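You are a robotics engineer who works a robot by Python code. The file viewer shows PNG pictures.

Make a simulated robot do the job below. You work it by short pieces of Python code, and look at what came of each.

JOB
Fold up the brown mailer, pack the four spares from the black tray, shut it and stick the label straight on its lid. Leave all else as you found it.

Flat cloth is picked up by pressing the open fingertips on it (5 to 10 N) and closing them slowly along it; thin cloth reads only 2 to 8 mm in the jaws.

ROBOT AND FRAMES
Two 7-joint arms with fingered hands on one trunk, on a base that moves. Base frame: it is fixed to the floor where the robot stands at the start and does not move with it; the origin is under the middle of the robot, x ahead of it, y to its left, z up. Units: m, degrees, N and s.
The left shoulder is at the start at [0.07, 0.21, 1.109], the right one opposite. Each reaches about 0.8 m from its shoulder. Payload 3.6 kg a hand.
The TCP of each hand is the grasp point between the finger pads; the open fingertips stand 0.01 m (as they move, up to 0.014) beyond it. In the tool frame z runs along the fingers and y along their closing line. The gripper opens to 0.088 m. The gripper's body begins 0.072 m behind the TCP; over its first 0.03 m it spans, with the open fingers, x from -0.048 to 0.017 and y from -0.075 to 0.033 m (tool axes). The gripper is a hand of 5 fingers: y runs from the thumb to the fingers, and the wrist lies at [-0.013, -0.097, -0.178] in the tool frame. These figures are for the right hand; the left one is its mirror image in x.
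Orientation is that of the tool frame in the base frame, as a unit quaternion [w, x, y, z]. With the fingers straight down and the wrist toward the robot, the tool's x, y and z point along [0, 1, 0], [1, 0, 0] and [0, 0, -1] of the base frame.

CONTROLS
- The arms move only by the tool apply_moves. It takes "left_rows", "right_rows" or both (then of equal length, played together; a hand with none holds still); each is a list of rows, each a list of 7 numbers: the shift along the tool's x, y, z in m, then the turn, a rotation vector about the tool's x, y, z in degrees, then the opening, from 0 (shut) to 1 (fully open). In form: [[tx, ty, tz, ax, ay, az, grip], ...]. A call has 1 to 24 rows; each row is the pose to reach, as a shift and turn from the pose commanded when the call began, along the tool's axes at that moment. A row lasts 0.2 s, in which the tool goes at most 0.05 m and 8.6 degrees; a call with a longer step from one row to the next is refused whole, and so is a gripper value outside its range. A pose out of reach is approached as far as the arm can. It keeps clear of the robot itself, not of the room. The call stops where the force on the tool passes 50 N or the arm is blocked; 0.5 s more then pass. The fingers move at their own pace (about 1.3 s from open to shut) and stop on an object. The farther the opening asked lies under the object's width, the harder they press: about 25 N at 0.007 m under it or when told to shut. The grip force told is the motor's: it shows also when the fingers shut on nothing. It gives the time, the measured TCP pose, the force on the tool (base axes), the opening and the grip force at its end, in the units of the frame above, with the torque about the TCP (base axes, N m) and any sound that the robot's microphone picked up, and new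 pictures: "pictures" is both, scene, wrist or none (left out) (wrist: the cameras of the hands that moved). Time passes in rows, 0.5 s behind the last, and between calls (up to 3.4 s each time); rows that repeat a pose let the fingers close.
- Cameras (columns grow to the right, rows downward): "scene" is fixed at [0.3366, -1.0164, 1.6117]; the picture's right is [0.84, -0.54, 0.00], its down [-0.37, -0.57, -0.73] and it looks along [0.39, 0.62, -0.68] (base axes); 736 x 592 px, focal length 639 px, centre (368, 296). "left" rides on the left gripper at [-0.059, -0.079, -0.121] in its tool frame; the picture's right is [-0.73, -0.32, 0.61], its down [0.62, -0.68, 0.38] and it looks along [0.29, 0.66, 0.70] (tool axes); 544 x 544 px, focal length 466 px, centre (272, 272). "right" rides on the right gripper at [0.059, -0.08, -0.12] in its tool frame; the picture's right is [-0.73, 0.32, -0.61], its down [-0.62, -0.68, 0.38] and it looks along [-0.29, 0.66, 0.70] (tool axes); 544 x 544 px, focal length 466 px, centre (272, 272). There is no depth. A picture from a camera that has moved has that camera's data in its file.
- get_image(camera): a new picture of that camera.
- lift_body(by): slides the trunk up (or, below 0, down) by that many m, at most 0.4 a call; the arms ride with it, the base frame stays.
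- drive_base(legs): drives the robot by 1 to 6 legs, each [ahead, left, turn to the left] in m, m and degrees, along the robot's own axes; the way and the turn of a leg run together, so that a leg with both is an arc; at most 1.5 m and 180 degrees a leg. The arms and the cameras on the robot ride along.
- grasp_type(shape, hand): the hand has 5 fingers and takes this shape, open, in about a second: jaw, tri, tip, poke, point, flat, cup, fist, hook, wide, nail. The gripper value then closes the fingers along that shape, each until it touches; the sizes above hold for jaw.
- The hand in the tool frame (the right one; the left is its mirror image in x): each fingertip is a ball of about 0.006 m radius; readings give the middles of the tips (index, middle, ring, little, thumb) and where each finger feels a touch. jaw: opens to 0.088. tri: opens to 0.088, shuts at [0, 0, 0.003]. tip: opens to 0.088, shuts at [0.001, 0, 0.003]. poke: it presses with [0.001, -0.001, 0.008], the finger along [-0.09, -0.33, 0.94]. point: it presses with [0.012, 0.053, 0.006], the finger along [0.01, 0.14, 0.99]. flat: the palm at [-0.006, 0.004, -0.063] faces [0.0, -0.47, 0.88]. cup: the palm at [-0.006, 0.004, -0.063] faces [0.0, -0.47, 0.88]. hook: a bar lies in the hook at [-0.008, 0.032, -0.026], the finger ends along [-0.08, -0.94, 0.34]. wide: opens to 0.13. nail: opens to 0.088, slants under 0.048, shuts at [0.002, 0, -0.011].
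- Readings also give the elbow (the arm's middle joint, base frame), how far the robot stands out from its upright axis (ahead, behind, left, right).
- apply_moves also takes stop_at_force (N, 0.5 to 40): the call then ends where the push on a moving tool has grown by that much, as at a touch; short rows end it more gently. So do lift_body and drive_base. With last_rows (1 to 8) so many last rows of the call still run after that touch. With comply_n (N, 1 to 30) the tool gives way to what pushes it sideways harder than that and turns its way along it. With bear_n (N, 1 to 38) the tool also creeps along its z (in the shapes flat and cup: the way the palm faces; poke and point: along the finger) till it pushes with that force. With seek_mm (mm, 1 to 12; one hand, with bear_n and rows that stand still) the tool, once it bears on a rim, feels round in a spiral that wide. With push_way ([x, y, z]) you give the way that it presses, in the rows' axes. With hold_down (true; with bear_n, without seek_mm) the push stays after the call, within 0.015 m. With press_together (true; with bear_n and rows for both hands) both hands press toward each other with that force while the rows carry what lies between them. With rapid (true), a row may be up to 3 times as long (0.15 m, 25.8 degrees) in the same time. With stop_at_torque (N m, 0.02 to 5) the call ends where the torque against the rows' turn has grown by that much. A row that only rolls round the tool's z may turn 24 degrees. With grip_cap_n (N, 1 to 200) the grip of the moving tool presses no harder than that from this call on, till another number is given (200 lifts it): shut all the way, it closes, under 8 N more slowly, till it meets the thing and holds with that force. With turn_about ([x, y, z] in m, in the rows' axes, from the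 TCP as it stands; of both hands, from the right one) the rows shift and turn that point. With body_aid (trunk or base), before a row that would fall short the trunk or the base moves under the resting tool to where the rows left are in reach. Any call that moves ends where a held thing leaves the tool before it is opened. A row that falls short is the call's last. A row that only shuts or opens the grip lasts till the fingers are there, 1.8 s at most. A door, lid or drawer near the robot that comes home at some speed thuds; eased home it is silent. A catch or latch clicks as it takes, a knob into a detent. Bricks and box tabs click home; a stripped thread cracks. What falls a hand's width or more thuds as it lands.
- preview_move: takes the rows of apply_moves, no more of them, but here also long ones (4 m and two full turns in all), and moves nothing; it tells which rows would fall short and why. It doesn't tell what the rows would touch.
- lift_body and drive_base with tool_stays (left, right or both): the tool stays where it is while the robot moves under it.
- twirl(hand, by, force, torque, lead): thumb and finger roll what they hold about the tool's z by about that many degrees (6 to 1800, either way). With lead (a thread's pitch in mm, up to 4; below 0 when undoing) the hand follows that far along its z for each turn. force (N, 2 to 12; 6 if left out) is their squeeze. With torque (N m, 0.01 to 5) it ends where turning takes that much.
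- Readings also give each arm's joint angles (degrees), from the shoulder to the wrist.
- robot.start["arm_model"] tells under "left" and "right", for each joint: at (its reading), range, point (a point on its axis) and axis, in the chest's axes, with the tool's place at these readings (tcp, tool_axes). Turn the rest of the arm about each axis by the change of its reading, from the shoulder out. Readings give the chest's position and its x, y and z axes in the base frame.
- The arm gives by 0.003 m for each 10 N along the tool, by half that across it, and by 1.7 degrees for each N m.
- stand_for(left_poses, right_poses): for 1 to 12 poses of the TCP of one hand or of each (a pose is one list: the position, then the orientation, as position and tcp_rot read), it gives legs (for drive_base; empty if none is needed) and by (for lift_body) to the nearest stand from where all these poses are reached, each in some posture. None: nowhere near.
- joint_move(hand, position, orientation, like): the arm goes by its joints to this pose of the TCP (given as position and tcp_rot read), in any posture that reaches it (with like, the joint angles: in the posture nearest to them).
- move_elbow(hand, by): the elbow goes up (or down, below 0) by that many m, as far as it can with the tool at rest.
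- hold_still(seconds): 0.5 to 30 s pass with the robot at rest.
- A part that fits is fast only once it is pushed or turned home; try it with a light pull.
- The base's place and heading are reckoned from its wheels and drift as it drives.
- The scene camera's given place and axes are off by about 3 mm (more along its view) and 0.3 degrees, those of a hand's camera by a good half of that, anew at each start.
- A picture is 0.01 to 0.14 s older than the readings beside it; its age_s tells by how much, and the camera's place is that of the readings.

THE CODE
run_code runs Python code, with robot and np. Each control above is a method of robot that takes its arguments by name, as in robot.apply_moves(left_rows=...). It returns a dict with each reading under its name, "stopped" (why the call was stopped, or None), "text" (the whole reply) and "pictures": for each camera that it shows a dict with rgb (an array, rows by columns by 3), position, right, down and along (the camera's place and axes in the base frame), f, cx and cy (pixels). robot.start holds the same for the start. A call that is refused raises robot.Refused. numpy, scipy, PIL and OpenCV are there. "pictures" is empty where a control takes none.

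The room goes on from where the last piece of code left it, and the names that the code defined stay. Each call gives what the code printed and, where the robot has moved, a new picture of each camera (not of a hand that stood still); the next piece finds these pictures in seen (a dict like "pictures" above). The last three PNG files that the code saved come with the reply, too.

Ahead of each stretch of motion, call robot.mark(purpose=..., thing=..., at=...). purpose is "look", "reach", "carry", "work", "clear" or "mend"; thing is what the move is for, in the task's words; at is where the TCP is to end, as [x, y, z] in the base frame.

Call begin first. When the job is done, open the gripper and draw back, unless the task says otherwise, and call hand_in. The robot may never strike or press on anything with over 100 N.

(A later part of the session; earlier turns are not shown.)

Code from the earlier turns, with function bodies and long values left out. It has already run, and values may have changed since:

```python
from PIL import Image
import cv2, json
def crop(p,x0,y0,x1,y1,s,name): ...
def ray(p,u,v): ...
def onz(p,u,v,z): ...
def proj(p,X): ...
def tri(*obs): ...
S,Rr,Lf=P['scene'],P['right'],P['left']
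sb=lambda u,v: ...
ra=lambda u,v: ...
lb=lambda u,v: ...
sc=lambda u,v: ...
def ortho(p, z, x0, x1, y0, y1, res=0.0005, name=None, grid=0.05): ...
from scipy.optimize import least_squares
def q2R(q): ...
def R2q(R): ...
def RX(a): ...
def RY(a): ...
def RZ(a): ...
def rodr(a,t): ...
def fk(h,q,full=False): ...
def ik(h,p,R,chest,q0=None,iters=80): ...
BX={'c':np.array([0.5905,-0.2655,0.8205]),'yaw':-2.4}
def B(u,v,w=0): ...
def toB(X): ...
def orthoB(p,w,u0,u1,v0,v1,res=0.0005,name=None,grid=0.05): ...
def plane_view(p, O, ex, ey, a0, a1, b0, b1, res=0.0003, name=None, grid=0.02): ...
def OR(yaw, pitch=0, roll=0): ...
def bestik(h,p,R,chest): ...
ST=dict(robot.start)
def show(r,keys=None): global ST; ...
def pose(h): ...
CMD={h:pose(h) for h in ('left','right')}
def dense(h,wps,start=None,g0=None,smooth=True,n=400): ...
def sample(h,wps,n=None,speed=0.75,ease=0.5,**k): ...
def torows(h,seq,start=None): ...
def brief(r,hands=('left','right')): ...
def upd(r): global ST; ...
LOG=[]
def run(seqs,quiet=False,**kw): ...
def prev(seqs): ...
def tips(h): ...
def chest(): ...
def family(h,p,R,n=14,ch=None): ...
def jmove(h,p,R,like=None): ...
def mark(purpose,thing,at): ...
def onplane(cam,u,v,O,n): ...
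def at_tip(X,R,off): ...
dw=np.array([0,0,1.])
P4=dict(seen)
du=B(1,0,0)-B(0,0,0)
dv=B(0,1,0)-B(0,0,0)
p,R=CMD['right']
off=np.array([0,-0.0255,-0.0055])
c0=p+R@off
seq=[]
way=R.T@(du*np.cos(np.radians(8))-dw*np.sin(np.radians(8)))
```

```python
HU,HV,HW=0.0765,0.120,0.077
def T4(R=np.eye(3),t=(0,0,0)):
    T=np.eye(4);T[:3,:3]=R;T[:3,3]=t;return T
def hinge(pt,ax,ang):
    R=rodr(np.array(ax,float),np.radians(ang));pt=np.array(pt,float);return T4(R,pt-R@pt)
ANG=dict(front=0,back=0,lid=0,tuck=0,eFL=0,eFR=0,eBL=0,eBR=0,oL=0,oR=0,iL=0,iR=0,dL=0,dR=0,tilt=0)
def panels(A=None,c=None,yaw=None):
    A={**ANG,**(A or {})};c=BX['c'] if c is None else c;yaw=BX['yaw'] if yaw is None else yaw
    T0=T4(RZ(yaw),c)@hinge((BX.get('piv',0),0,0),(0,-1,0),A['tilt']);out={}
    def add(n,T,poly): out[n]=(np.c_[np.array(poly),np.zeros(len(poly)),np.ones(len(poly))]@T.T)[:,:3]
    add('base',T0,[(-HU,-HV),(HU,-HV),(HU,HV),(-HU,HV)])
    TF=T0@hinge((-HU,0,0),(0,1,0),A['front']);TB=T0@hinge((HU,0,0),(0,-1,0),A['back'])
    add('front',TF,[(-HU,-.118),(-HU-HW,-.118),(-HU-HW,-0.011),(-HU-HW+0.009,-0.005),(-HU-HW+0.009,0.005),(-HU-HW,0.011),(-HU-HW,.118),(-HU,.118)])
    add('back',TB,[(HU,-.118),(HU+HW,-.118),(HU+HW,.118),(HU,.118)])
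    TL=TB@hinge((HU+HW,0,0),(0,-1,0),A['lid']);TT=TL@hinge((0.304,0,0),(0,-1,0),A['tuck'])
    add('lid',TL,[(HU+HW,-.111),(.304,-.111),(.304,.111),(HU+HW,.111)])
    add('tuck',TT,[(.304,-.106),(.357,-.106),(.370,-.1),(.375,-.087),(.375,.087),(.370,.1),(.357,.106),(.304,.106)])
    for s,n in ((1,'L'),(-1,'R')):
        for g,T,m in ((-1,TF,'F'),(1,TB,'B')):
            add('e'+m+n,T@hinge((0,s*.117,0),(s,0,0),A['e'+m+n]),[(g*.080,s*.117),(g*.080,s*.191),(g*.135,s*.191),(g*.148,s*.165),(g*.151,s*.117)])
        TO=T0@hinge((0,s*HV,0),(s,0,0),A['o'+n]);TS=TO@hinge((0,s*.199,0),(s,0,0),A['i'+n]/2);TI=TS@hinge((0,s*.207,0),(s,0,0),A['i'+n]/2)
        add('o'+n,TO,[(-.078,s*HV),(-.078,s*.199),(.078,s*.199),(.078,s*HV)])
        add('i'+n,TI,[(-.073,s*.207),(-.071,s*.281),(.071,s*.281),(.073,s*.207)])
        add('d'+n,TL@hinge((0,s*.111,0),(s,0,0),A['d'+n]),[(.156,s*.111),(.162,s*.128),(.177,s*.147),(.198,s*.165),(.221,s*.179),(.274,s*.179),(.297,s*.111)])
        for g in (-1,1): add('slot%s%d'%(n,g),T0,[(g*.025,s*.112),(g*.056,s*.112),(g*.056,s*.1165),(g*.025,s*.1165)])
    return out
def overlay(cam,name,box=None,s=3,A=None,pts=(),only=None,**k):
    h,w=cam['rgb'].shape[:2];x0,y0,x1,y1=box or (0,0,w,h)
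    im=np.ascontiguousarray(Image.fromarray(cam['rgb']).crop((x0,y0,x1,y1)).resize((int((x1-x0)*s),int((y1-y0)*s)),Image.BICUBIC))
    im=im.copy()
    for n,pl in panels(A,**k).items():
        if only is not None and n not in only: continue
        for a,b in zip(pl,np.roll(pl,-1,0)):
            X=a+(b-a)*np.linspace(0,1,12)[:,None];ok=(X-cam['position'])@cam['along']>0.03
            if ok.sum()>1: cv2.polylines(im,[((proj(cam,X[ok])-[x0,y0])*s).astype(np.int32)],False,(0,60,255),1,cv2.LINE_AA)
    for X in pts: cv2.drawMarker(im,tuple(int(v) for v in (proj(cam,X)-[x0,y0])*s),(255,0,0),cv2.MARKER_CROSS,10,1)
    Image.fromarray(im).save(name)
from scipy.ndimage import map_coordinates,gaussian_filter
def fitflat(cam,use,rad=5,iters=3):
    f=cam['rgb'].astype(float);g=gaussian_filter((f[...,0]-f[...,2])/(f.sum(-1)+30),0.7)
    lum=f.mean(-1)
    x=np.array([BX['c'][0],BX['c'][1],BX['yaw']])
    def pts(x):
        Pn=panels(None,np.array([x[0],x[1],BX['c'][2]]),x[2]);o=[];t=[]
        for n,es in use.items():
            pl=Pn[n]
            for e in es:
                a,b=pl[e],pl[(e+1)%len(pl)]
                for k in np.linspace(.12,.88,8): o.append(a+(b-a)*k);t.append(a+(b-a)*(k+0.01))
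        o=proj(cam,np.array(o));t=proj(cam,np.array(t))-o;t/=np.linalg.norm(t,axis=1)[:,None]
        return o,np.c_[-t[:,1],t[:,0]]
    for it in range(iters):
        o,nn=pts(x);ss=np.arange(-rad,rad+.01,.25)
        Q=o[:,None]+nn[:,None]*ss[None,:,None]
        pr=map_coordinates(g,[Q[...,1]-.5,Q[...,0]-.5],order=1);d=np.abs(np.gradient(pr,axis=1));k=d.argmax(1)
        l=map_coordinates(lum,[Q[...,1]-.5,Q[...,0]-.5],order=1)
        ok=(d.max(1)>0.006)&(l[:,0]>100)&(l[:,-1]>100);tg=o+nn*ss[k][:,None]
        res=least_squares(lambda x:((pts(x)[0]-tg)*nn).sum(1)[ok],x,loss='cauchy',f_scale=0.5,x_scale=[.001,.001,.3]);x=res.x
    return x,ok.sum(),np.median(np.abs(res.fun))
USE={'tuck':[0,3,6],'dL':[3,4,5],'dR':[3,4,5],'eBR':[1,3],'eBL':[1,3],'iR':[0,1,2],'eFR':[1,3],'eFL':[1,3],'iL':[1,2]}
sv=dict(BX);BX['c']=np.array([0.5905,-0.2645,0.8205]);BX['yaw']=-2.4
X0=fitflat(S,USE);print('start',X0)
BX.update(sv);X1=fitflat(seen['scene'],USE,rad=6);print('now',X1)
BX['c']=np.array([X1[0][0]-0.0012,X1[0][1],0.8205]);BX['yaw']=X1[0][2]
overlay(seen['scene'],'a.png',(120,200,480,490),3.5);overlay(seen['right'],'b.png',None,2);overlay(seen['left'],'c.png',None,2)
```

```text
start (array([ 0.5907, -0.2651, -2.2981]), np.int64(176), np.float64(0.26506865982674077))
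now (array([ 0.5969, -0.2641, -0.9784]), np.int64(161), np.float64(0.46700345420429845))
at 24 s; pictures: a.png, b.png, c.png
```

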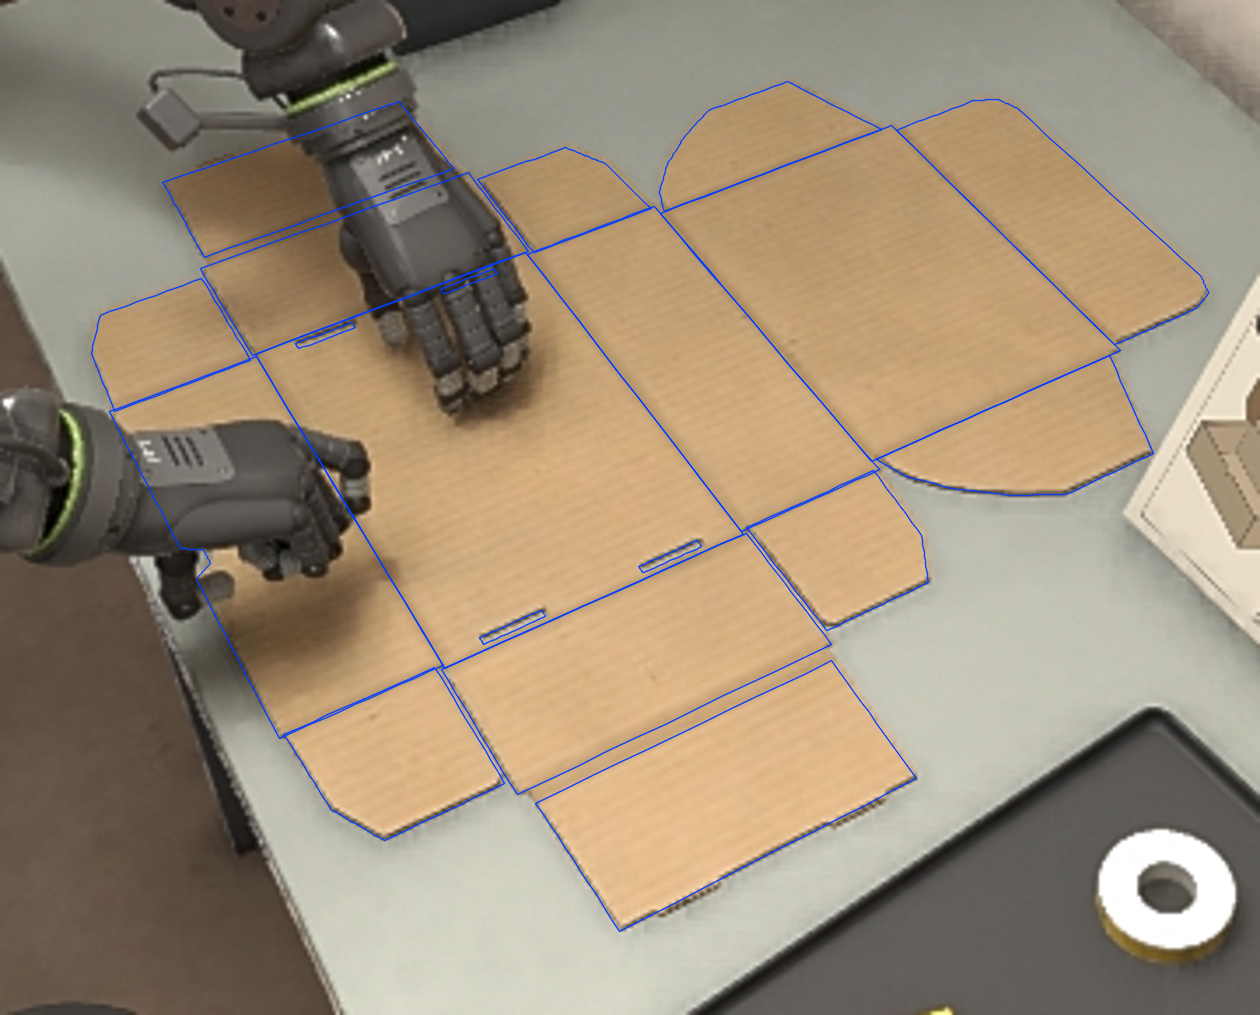

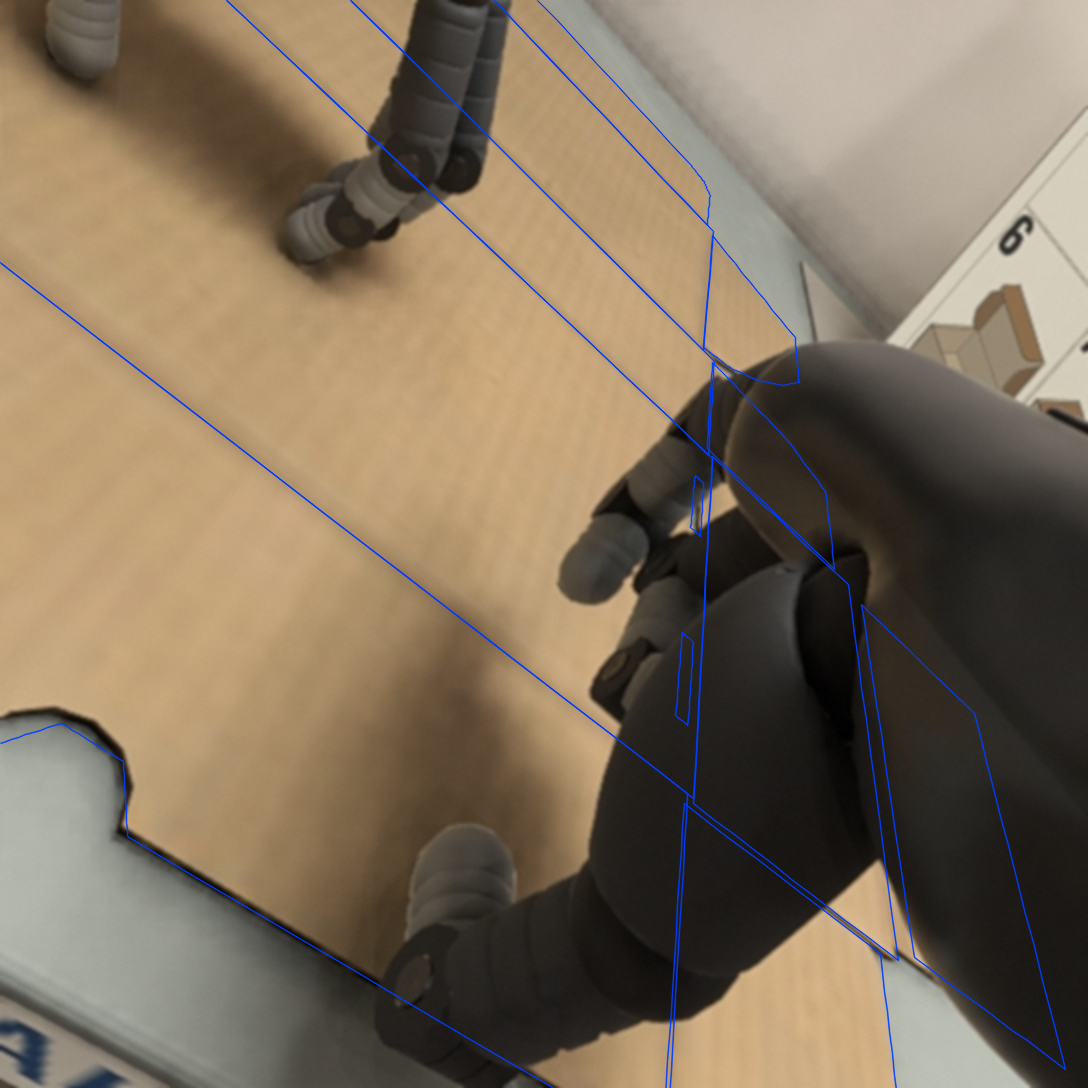

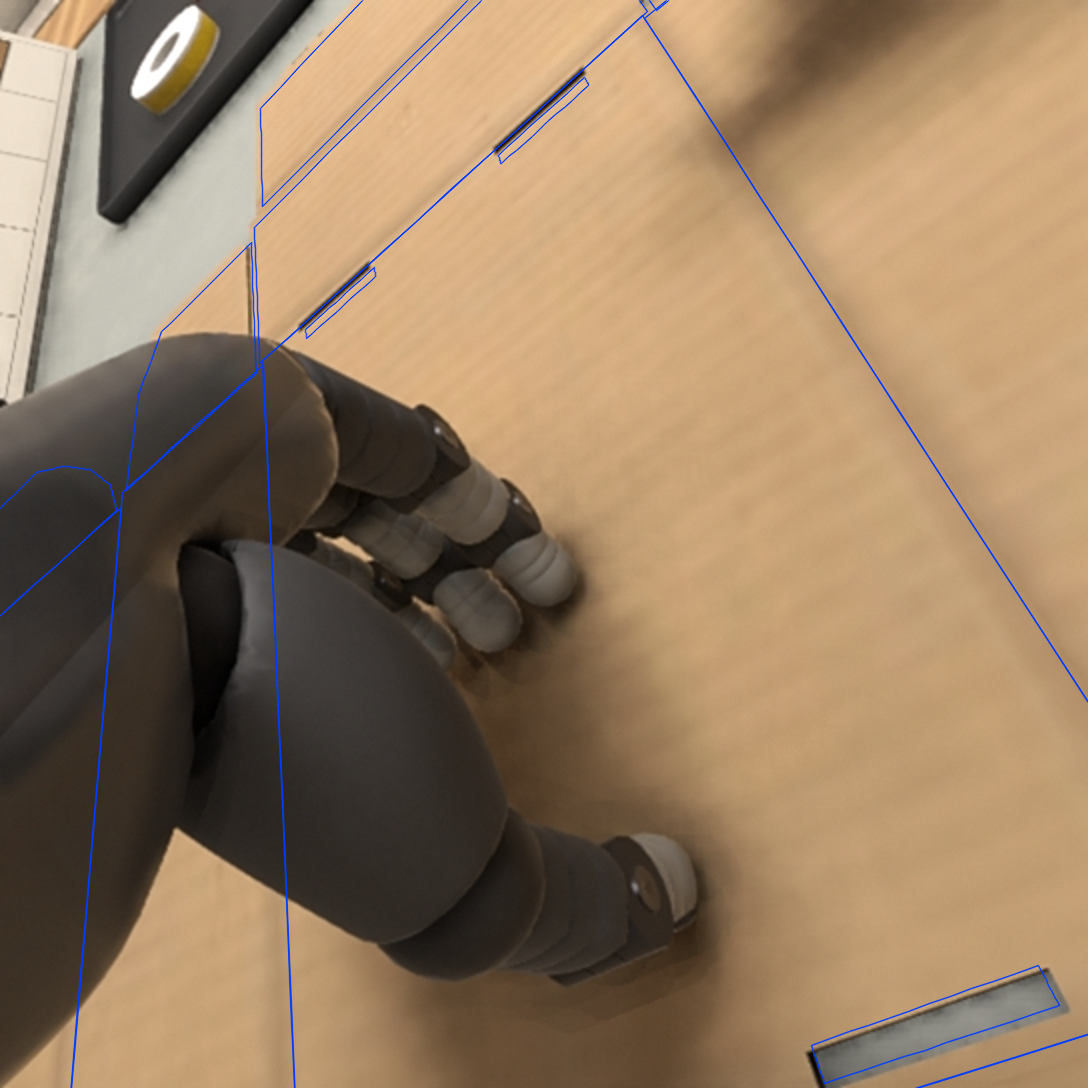

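```python
TYAW=-2.35;TE=np.array([0.5895,-0.2645,0.8205])+RZ(TYAW)@np.array([-0.169,0,0])
def edge_u(v=0):
    n=RZ(TYAW)[:,0];a=B(0,v,0);d=B(1,v,0)-a;return ((TE-a)@n)/(d@n)
print(edge_u(),ST['left_ft_force'],ST['left_grip_width'])
tu=RZ(TYAW)[:,0]
p,R=CMD['left'];p=pose('left')[0]-dw*0.0024;CMD['left']=(p,R)
mark('work','brown mailer',p-tu*0.052)
r=run({'left':sample('left',[(p-tu*0.052,RZ(-1.3)@R,0.6)],n=8,ease=0.8)},bear_n=8,hold_down=True)
im=robot.get_image(camera='scene');print(im.keys())
def grab(c):
    im=robot.get_image(camera=c)
    return im['pictures'][c] if 'pictures' in im else im
sc1=grab('scene')
BX['c']=BX['c']-tu*0.048;BX['yaw']-=1
X1=fitflat(sc1,USE,rad=7,iters=4);print(X1)
BX['c']=np.array([X1[0][0]-0.0012,X1[0][1],0.8205]);BX['yaw']=X1[0][2];print(edge_u(),toB(pose('left')[0]))
overlay(sc1,'a.png',(100,200,480,510),3)
```

```text
-0.17520753506785566 [0.6, -1.9, 8.6] 0.0472
t 26.4 stopped: None
  left B [-0.0591  0.0602  0.0119] cmd-meas [-0.0005 -0.     -0.0026] ang 0.4 F [3.5, 0.0, 8.6] T [-0.04, -0.02, -0.01] w 0.05 gf 0.6 
    q [45.1, 42.2, -79.9, 106.8, 67.9, -45.3, -25.8] elbow [0.3982, 0.142, 1.0766]
  | left_still pressing with: 8
  | left_touch: [[-0.0078, 0.0338, 0.0094], [0.007, 0.0314, 0.01], -, -, [-0.0009, -0.0357, 0.0089]]
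  | left joints allow a turn about the tool's z of: [180.0, -70.0]
dict_keys(['stopped', 'text', 'taken', 'pictures'])
(array([ 0.5966, -0.264 , -0.9976]), np.int64(170), np.float64(0.2679183301106828))
-0.1749189397316566 [-0.0589  0.06    0.0119]
at 26 s; pictures: scene, left, a.png
```

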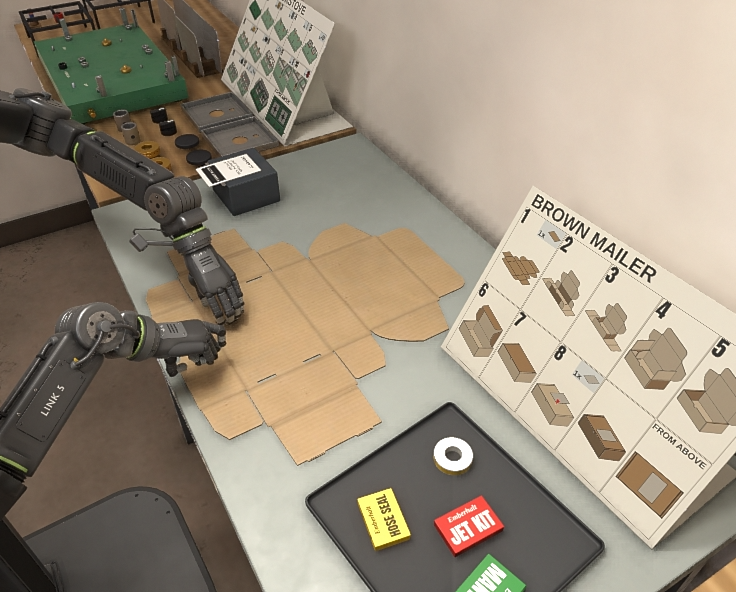

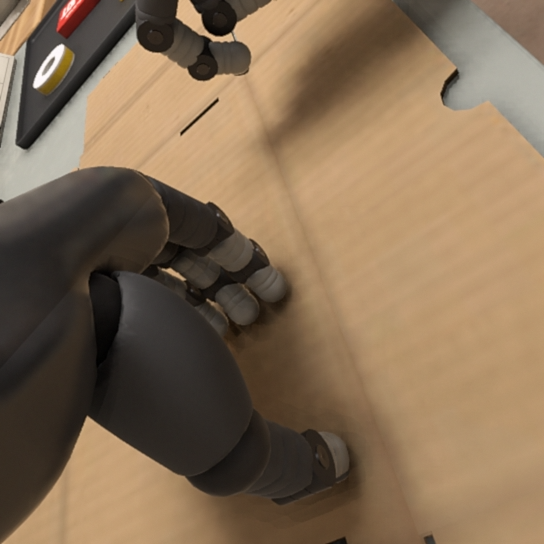

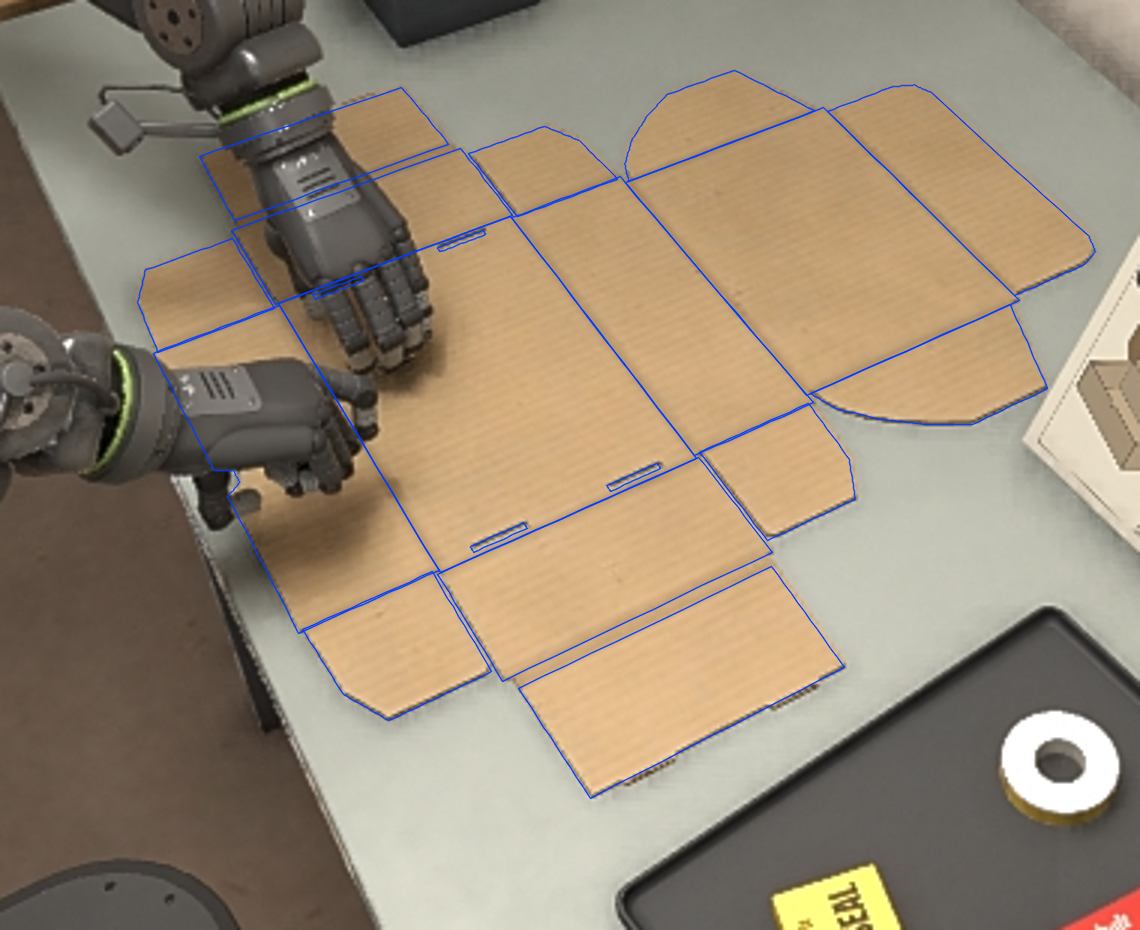

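```python
R=OR(-80,1.3)
mark('mend','brown mailer',B(0.005,0.05,0.012))
r=run({'left':sample('left',[(B(-0.052,0.058,0.024),None,0.75),(B(-0.005,0.05,0.025),R,1.0),(B(0.005,0.05,0.016),R,1.0)],n=7)},quiet=True)
r=run({'left':[(B(0.005,0.05,0.0115),R,1.0)]*4},bear_n=7,hold_down=True)
p=pose('left')[0]-dw*0.002;CMD['left']=(p,R)
mark('work','brown mailer',p-tu*0.052)
r=run({'left':sample('left',[(p-tu*0.052,RZ(-1.3)@R,1.0)],n=8,ease=0.8)},bear_n=7,hold_down=True)
def relocate(guess_du=0,use=USE):
    sc1=grab('scene');best=None;c0=BX['c'].copy()
    for d in guess_du if hasattr(guess_du,'__len__') else [guess_du]:
        BX['c']=c0+tu*d;X1=fitflat(sc1,use,rad=6,iters=4)
        if best is None or X1[1]/(X1[2]+0.3)>best[1]/(best[2]+0.3):best=X1
    print(best);BX['c']=np.array([best[0][0]-0.0012,best[0][1],0.8205]);BX['yaw']=best[0][2]
    global du,dv
    du=RZ(BX['yaw'])[:,0];dv=RZ(BX['yaw'])[:,1]
    print('edge u',edge_u(),'left',toB(pose('left')[0]));return sc1
sc1=relocate([0,-0.025,-0.048])
```

```text
t 29.3 stopped: None
  left B [0.0029 0.0499 0.0097] cmd-meas [ 0.     -0.0004 -0.0027] ang 0.3 F [0.0, 2.2, 9.1] T [-0.31, -0.11, 0.08] w 0.0807 gf 0.0 
    q [47.8, 35.4, -76.9, 93.0, 76.4, -45.4, -34.5] elbow [0.4228, 0.1136, 1.0746]
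  | left_mean force: [-0.29, 1.59, 7.37]
  | left_still pressing with: 7
  | left_touch: [-, [0.0075, 0.0527, 0.0089], -, -, [-0.0007, -0.0507, 0.0061]]
  | right_mean force: [-0.22, 0.07, -0.33]
  | left joints allow a turn about the tool's z of: [140.0, -80.0]
t 31.6 stopped: None
  left B [-0.047   0.0496  0.0096] cmd-meas [-0.0003 -0.0001 -0.0028] ang 0.4 F [2.1, 0.6, 9.5] T [-0.05, -0.06, -0.04] w 0.0786 gf 0.0 
    q [44.2, 40.3, -78.1, 104.2, 68.4, -44.5, -26.6] elbow [0.4039, 0.1337, 1.0713]
  | left_still pressing with: 7
  | left_touch: [-, [0.0078, 0.0501, 0.01], -, -, [-0.0031, -0.0522, 0.0077]]
  | left joints allow a turn about the tool's z of: [170.0, -100.0]
(array([ 0.596 , -0.2641, -0.9469]), np.int64(169), np.float64(0.48932009125621156))
edge u -0.1743768638687158 left [-0.0464  0.0498  0.0096]
at 32 s; pictures: scene, left
```

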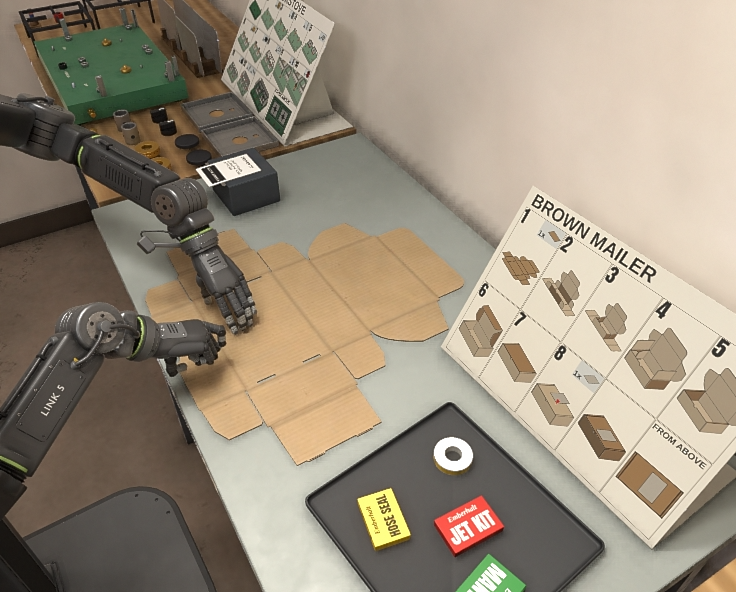

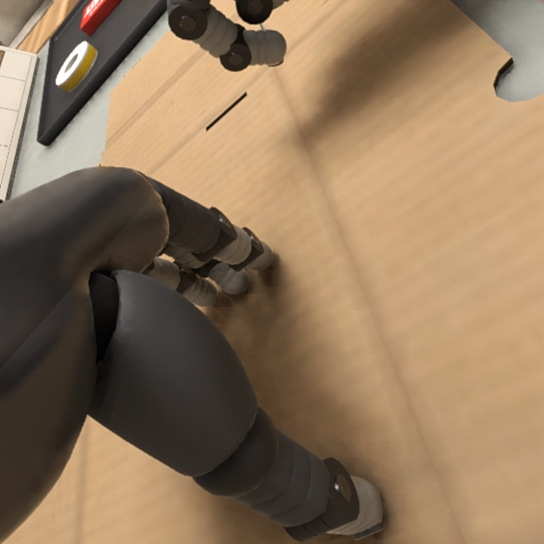

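```python
p,R=CMD['left']
mark('mend','brown mailer',B(0.02,0.035,0.0))
r=robot.grasp_type(shape='wide',hand='left');upd(r);brief(r,('left',));print(ST['left_fingertips'])
ft=np.array(ST['left_fingertips'])
pit=np.degrees(np.arctan2(ft[:3,2].max()-ft[4,2],ft[1,1]-ft[4,1]));print('pitch',pit)
R=OR(-85,pit)
low=max((R@t)[2]*-1 for t in ft)+0.006+0.0015
print('tcp height at touch',low)
CMD['left']=pose('left')
r=run({'left':sample('left',[(B(0.0,0.038,low+0.012),R,1.0),(B(0.02,0.035,low+0.004),R,1.0)],n=5)},quiet=True)
r=run({'left':[(B(0.02,0.035,low),R,1.0)]*4},bear_n=6,hold_down=True);print(ST['left_fingertips'])
```

```text
t 32.8 stopped: None
  left B [-0.0478  0.0512  0.0082] cmd-meas [ 0.0011 -0.0015 -0.0014] ang 0.4 F [-0.1, -0.1, -0.1] T [-0.02, 0.02, 0.0] w 0.129 gf 0.1 
    q [44.0, 40.4, -78.3, 104.2, 68.3, -44.4, -26.6] elbow [0.3998, 0.136, 1.0745]
[[-0.0051, 0.0697, -0.0108], [0.0099, 0.0697, -0.0113], [0.0228, 0.0703, -0.0127], [0.0382, 0.0615, -0.0285], [0.0006, -0.0697, -0.0124]]
pitch 0.6575984353750708
tcp height at touch -0.004099235989189407
t 35.8 stopped: None
  left B [ 0.0197  0.0348 -0.0054] cmd-meas [ 0.     -0.0003 -0.0021] ang 0.2 F [-0.2, 2.1, 7.0] T [-0.22, -0.05, 0.0] w 0.1298 gf 0.1 
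    q [48.4, 29.4, -76.5, 83.8, 81.0, -47.9, -44.6] elbow [0.4348, 0.0843, 1.0678]
  | left_mean force: [0.36, 1.37, 6.17]
  | left_still pressing with: 6
  | left_touch: [-, [0.0081, 0.0742, -0.0053], -, -, [-0.0004, -0.0702, -0.0086]]
  | right_mean force: [-0.13, 0.01, 0.02]
  | left joints allow a turn about the tool's z of: [80.0, -90.0]
[[-0.0057, 0.0711, -0.0132], [0.009, 0.0727, -0.0116], [0.0234, 0.0722, -0.0141], [0.0389, 0.0655, -0.032], [-0.0006, -0.0711, -0.0138]]
at 36 s; pictures: scene, left
```

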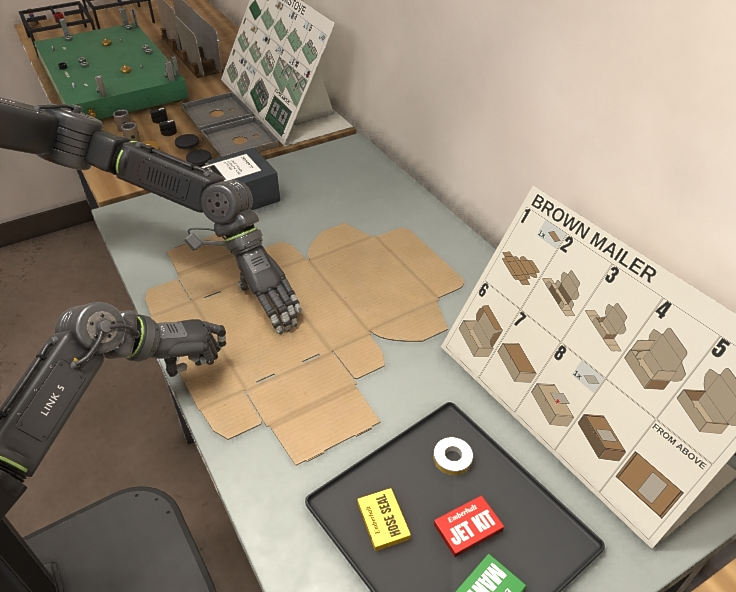

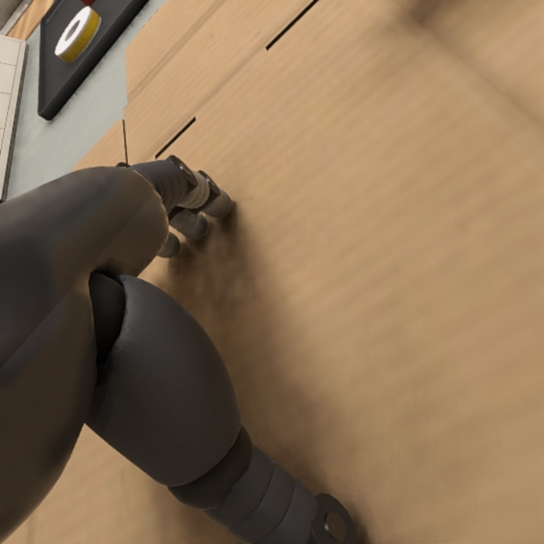

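```python
p,R=CMD['left']
mark('work','brown mailer',p-tu*0.052)
r=run({'left':sample('left',[(p-tu*0.054,RZ(-1.3)@R,1.0)],n=8,ease=0.8)},bear_n=6,hold_down=True)
sc1=relocate([0,-0.025,-0.048])
```

```text
t 38.0 stopped: None
  left B [-0.0339  0.0361 -0.005 ] cmd-meas [-0.0003 -0.0002 -0.0019] ang 0.7 F [1.8, 0.9, 6.3] T [-0.31, -0.06, 0.12] w 0.1298 gf 0.1 
    q [44.9, 35.0, -78.3, 96.7, 73.2, -46.1, -36.2] elbow [0.4139, 0.1084, 1.0631]
  | left_still pressing with: 6
  | left_touch: [-, [0.0074, 0.0737, -0.005], -, -, [-0.0017, -0.0714, -0.0085]]
  | left joints allow a turn about the tool's z of: [160.0, -100.0]
(array([ 0.5905, -0.2625, -0.4293]), np.int64(163), np.float64(0.26816387959681603))
edge u -0.16885814384507689 left [-0.0281  0.0347 -0.005 ]
at 38 s; pictures: scene, left
```

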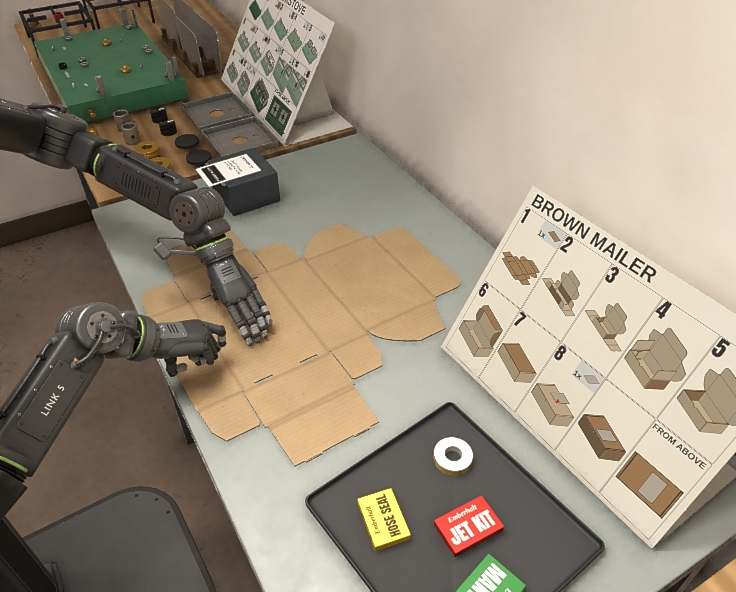

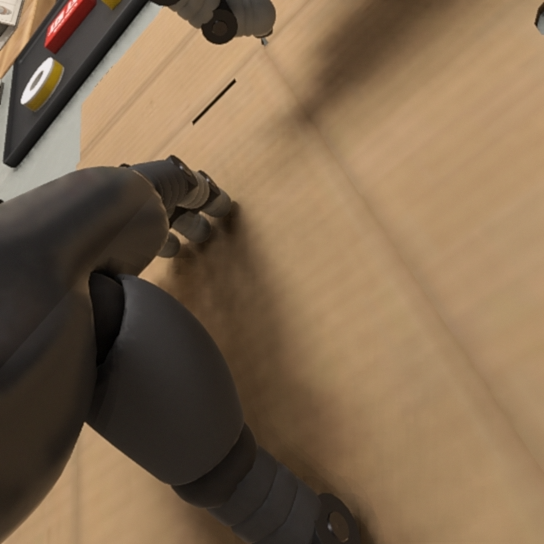

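```python
TI_=np.array([0.0002,0.029,-0.0109])   # right index, nail shape, 0.52
WT=np.array([0.0006,-0.0697,-0.0124])  # left thumb, wide 1.0
RLh=OR(-50,4);RRh=OR(0,-5)
hl=B(0.073+0.006+0.007,0.247,0.0075);hr=B(0.073+0.006+0.007,-0.245,0.008)
pl=at_tip(hl,RLh,WT);pr=at_tip(hr,RRh,TI_)
p,R=CMD['left']
sL=sample('left',[(p+dw*0.025+dv*0.015,None),(pl+dw*0.03-dv*0.02,RLh),(pl,RLh)],n=11)
sR=sample('right',[(B(-0.05,-0.13,0.05),OR(0,5)),(pr+dw*0.028-du*0.012,RRh),(pr,RRh)],n=11)
prev({'left':sL,'right':sR})
```

```text
every row is in reach
left fingertips at the last pose, as now bent (base frame): [[0.762, -0.128, 0.839], [0.772, -0.118, 0.837], [0.784, -0.111, 0.84], [0.792, -0.095, 0.858], [0.674, -0.016, 0.831]]
right fingertips at the last pose, as now bent (base frame): [[0.674, -0.508, 0.83], [0.644, -0.514, 0.861], [0.642, -0.528, 0.869], [0.641, -0.537, 0.874], [0.616, -0.507, 0.835]]
at 38 s; pictures: scene
```

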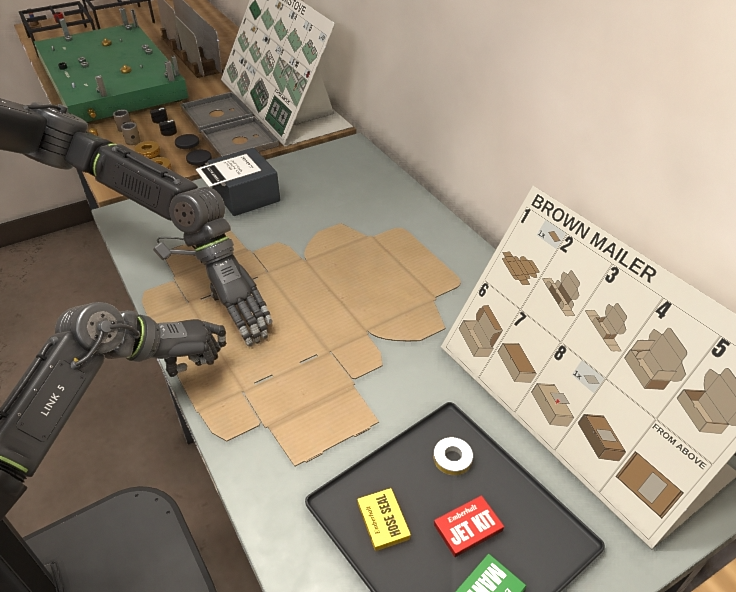

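```python
mark('reach','brown mailer',pl)
r=run({'left':sL,'right':sR})
cN=TE+tu*0.124+RZ(TYAW)[:,1]*0.001
def BN(u,v,w): return cN+RZ(TYAW)@np.array([u,v,w])
pl2=at_tip(BN(0.073+0.0055,0.247,0.006),RLh,WT);pr2=at_tip(BN(0.073+0.0058,-0.245,0.0065),RRh,TI_)
mark('work','brown mailer',pl2)
a=[(pl-dw*0.0015,RLh,1.0)]*3;b=[(pr-dw*0.0015,RRh,0.52)]*3
a+=sample('left',[(pl2,RLh)],n=10,start=a[-1][:2],ease=0.6);b+=sample('right',[(pr2,RRh)],n=10,start=b[-1][:2],ease=0.6)
r=run({'left':a,'right':b},bear_n=2.5)
sc1=relocate([0,-0.02,-0.044])
```

```text
t 41.4 stopped: None
  left B [0.1301 0.1937 0.0018] cmd-meas [ 0.0007 -0.001  -0.0018] ang 0.4 F [0.3, 0.4, 0.6] T [0.03, 0.04, -0.03] w 0.1298 gf 0.1 
    q [46.0, 41.0, -66.3, 73.9, 82.9, -37.2, -34.0] elbow [0.4056, 0.1385, 1.0813]
  right B [ 0.0568 -0.2448  0.0013] cmd-meas [-0.0006 -0.0004 -0.0016] ang 0.3 F [0.7, -1.0, -0.7] T [0.0, 0.0, 0.01] w 0.0461 gf 0.2 
    q [6.6, 25.6, -12.5, 101.9, 17.4, -71.1, 17.6] elbow [0.2786, -0.5893, 0.9762]
  | left joints allow a turn about the tool's z of: [60.0, -90.0]
  | right joints allow a turn about the tool's z of: [40.0, -120.0]
t 44.5 stopped: None
  left B [ 0.0864  0.1912 -0.0044] cmd-meas [-0.      0.0002 -0.0009] ang 0.9 F [0.3, -1.2, 3.2] T [0.19, 0.13, -0.11] w 0.1298 gf 0.0 
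    q [41.8, 46.7, -67.3, 85.1, 75.4, -34.6, -24.7] elbow [0.381, 0.165, 1.0846]
  right B [-0.0022 -0.2474 -0.0019] cmd-meas [ 0.     -0.0001  0.    ] ang 0.3 F [-0.3, 0.7, -0.1] T [-0.01, 0.02, 0.0] w 0.0454 gf 0.1 
    q [-5.2, 28.2, -9.7, 113.1, 16.2, -70.8, 20.3] elbow [0.2233, -0.6027, 0.9758]
  | left_touch: [-, -, -, -, [-0.0009, -0.0711, -0.0092]]
  | right_touch: [[0.0005, 0.0248, -0.0057], -, -, -, -]
  | left joints allow a turn about the tool's z of: [80.0, -80.0]
  | right joints allow a turn about the tool's z of: [40.0, -200.0]
(array([ 0.5474, -0.2609, -2.1214]), np.int64(114), np.float64(0.22368491164453935))
edge u -0.12556595115534652 left [ 0.1239  0.1938 -0.0044]
at 45 s; pictures: scene, right, left
```

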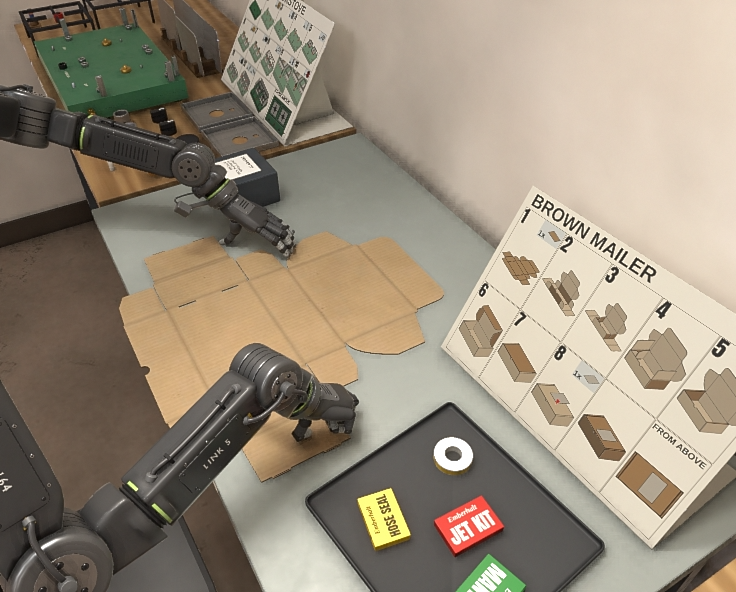

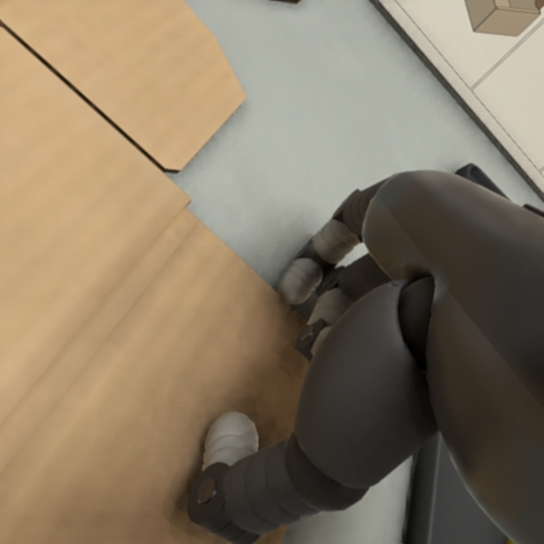

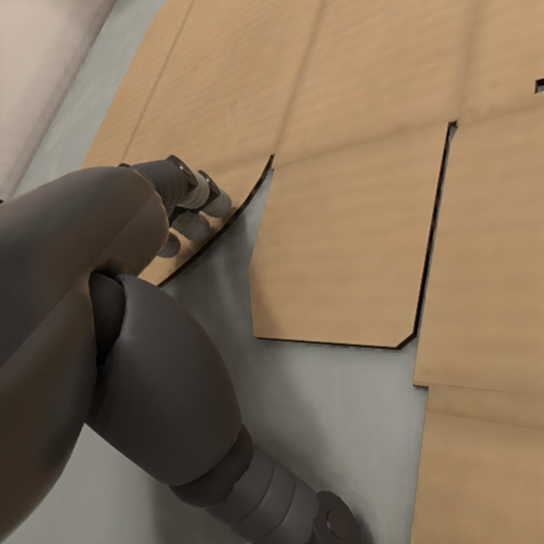

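```python
TH=np.array([0.0002,-0.030,-0.0108])
RLh=OR(-25,0.5)
pH=B(0.036,0.070,0.0)
p,R=CMD['left']
sL=sample('left',[(p+dw*0.03+du*0.004,None,0.95),(pH+dw*0.035+du*0.01+dv*0.02,RLh,0.75),(pH+dw*0.012,RLh,0.75)],n=16)
R25=OR(0,25);VF=-0.075
p,R=CMD['right']
sR=sample('right',[(p+dw*0.03+du*0.003,OR(0,0)),(at_tip(B(-0.165,VF-0.01,0.03),OR(0,22),TH),OR(0,22)),(at_tip(B(-0.168,VF,-0.010),R25,TH),R25),(at_tip(B(-0.146,VF,-0.0105),R25,TH),R25)],n=16)
prev({'left':sL,'right':sR})
for s in sR: print(toB(s[0]+s[1]@TH),toB(s[0]+s[1]@TI_))
```

```text
every row is in reach
left fingertips at the last pose, as now bent (base frame): [[0.645, -0.229, 0.845], [0.651, -0.217, 0.843], [0.659, -0.205, 0.846], [0.66, -0.188, 0.864], [0.521, -0.161, 0.844]]
right fingertips at the last pose, as now bent (base frame): [[0.448, -0.332, 0.833], [0.408, -0.338, 0.846], [0.402, -0.352, 0.851], [0.398, -0.36, 0.856], [0.396, -0.33, 0.81]]
[ 0.0209 -0.2477  0.026 ] [ 0.0798 -0.2466  0.023 ]
[ 0.0214 -0.2472  0.0388] [ 0.0804 -0.2471  0.0385]
[ 0.0188 -0.2454  0.0387] [ 0.0778 -0.2454  0.0403]
[ 0.0095 -0.2384  0.0382] [ 0.0684 -0.2384  0.0418]
[-0.007  -0.2257  0.0376] [ 0.0518 -0.2257  0.0434]
[-0.0297 -0.2078  0.0369] [ 0.0287 -0.2078  0.0449]
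[-0.0569 -0.1859  0.036 ] [ 0.0012 -0.1859  0.0464]
[-0.0859 -0.162   0.035 ] [-0.0283 -0.162   0.0477]
[-0.1137 -0.1382  0.0338] [-0.0567 -0.1382  0.049 ]
[-0.1374 -0.1168  0.0327] [-0.081  -0.1168  0.0501]
[-0.1546 -0.0995  0.0315] [-0.0989 -0.0995  0.0511]
[-0.1638 -0.0875  0.0303] [-0.1089 -0.0875  0.0519]
[-0.1666 -0.0801  0.018 ] [-0.1124 -0.0801  0.0412]
[-0.1679 -0.0754 -0.0069] [-0.1143 -0.0754  0.0177]
[-0.1624 -0.0749 -0.0103] [-0.109  -0.0749  0.0147]
[-0.146  -0.075  -0.0105] [-0.0926 -0.075   0.0145]
at 45 s; pictures: scene
```

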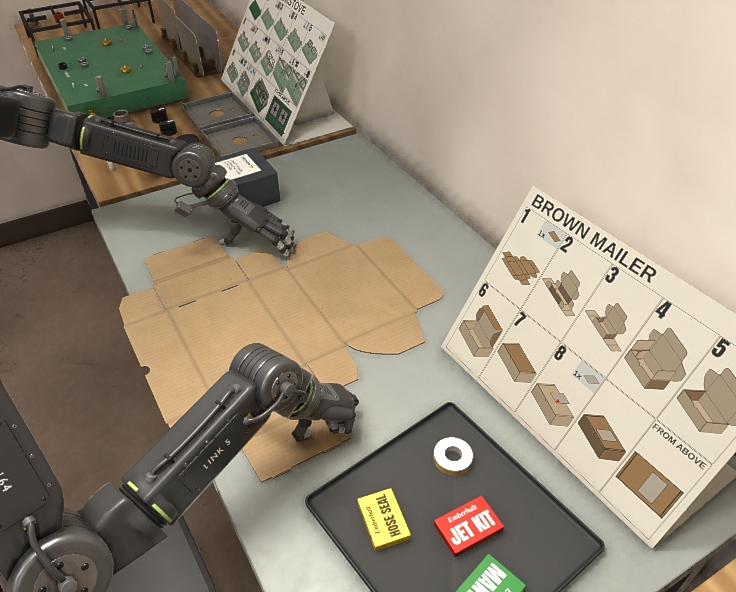

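```python
p,R=CMD['right']
sR=sample('right',[(p+dw*0.03+du*0.003,OR(0,0)),(at_tip(B(-0.167,VF-0.01,0.03),OR(0,22),TH),OR(0,22)),(at_tip(B(-0.168,VF,-0.0105),R25,TH),R25)],n=16)
mark('reach','brown mailer front wall',sR[-1][0])
r=run({'left':sL,'right':sR});print(ST['left_fingertips'])
ft=np.array(ST['left_fingertips']);low=max(-(RLh@t)[2] for t in ft)+0.008
r=run({'left':[(pH+dw*low,RLh,0.75)]*5},bear_n=10,hold_down=True);print(ST['left_fingertips'])
print([toB(t) for t in tips('left')]);print([toB(t) for t in tips('right')])
```

```text
t 48.3 stopped: None
  left B [0.0344 0.069  0.0103] cmd-meas [0.0016 0.001  0.0017] ang 0.5 F [-0.4, 1.8, 0.4] T [0.02, 0.01, -0.02] w 0.0977 gf 0.2 
    q [28.2, 35.7, -64.0, 111.9, 16.6, -62.4, 41.6] elbow [0.3556, 0.1139, 1.0239]
  right B [-0.138  -0.0752 -0.0077] cmd-meas [ 0.0017 -0.      0.0001] ang 0.2 F [-0.4, 0.5, 0.7] T [-0.01, -0.03, -0.02] w 0.0451 gf 0.0 
    q [-43.8, 13.7, -36.3, 122.0, -76.0, -42.0, 74.0] elbow [0.0273, -0.5191, 1.0132]
  | left joints allow a turn about the tool's z of: [210.0, -20.0]
  | right joints allow a turn about the tool's z of: [20.0, -260.0]
[[-0.0051, 0.055, -0.0017], [0.0085, 0.055, 0.0005], [0.023, 0.0553, -0.0027], [0.0366, 0.0524, -0.02], [0.0001, -0.0541, -0.0015]]
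t 49.4 stopped: None
  left B [0.0352 0.0677 0.0068] cmd-meas [ 0.0002 -0.0003 -0.0032] ang 0.9 F [-1.1, 1.6, 10.6] T [-0.16, -0.43, 0.03] w 0.0982 gf 0.1 
    q [27.4, 35.5, -63.9, 111.3, 15.2, -61.0, 41.9] elbow [0.3509, 0.1145, 1.0203]
  | left_mean force: [-0.83, 1.07, 11.02]
  | left_still pressing with: 10
  | left_touch: [-, [0.0091, 0.0571, 0.0066], -, -, [0.0001, -0.0556, 0.0041]]
  | right_mean force: [-0.07, 0.11, 0.05]
  | left joints allow a turn about the tool's z of: [210.0, -30.0]
[[-0.0051, 0.055, -0.0017], [0.0088, 0.0551, -0.0005], [0.023, 0.0553, -0.0027], [0.0366, 0.0524, -0.02], [-0.0002, -0.0555, -0.0018]]
[array([0.0827, 0.0396, 0.0098]), array([0.0888, 0.0521, 0.0086]), array([0.095 , 0.0649, 0.0109]), array([0.0978, 0.0785, 0.0282]), array([-0.015 ,  0.0912,  0.0073])]
[array([-0.1172, -0.0744,  0.0145]), array([-0.1585, -0.082 ,  0.0265]), array([-0.1644, -0.0953,  0.0317]), array([-0.1679, -0.1043,  0.0367]), array([-0.1702, -0.0753, -0.0105])]
at 49 s; pictures: scene, right, left
```

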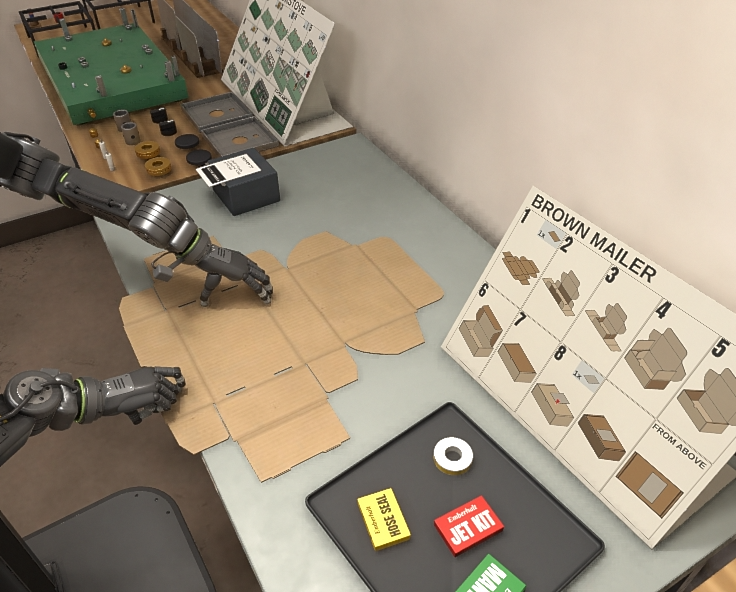

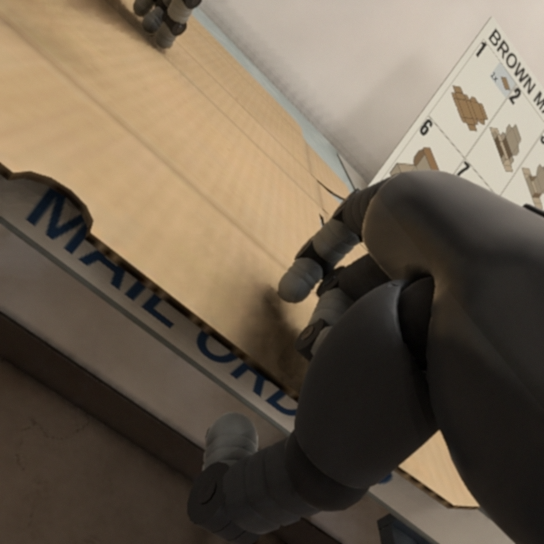

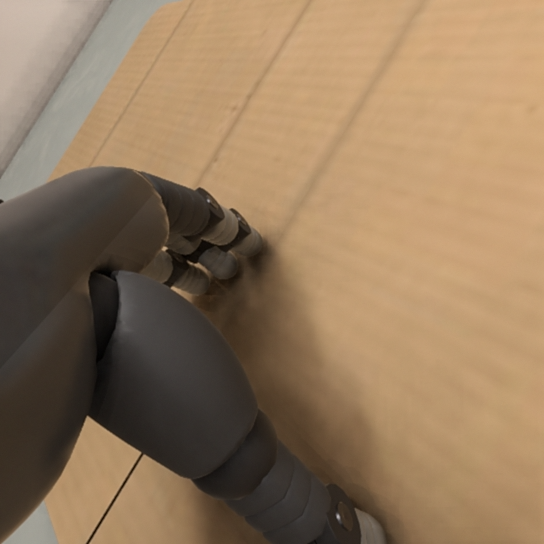

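```python
def fw(th,r,pit,v=VF,g=0.52):
    t=np.radians(th);R=OR(0,pit)
    X=B(-HU-r*np.cos(t)-0.008*np.sin(t),v,r*np.sin(t)-0.008*np.cos(t))
    return (at_tip(X,R,TH),R,g)
seq=sample('right',[(at_tip(B(-0.1455,VF,-0.0105),R25,TH),R25)],n=2)
for th in np.linspace(5,120,12):
    seq.append(fw(th,np.interp(th,[0,50,120],[0.069,0.062,0.061]),np.interp(th,[0,120],[25,8])))
seq+= [seq[-1]]*3
mark('work','brown mailer front wall',seq[-1][0])
r=run({'right':seq})
overlay(grab('scene'),'a.png',(100,200,480,510),3,A={'front':120})
```

```text
t 53.4 stopped: None
  right B [-0.0225 -0.0759  0.0497] cmd-meas [0.0008 0.0007 0.0006] ang 0.6 F [-3.7, -3.1, -3.0] T [0.01, -0.06, 0.1] w 0.0454 gf 0.1 
    q [-15.2, 9.5, -32.2, 130.3, -25.4, -74.2, 33.3] elbow [0.1637, -0.4974, 0.9486]
  | left_mean force: [3.45, 1.42, 8.32]
  | left_still pressing with: 10
  | left_touch: [-, [0.0049, 0.0577, 0.0066], -, -, [-0.0021, -0.059, 0.0029]]
  | right_mean force: [-2.93, -3.08, -2.31]
  | right_touch: [-, -, -, -, [0.0014, -0.025, -0.0126]]
  | right joints allow a turn about the tool's z of: [30.0, -310.0]
at 53 s; pictures: scene, right, a.png
```

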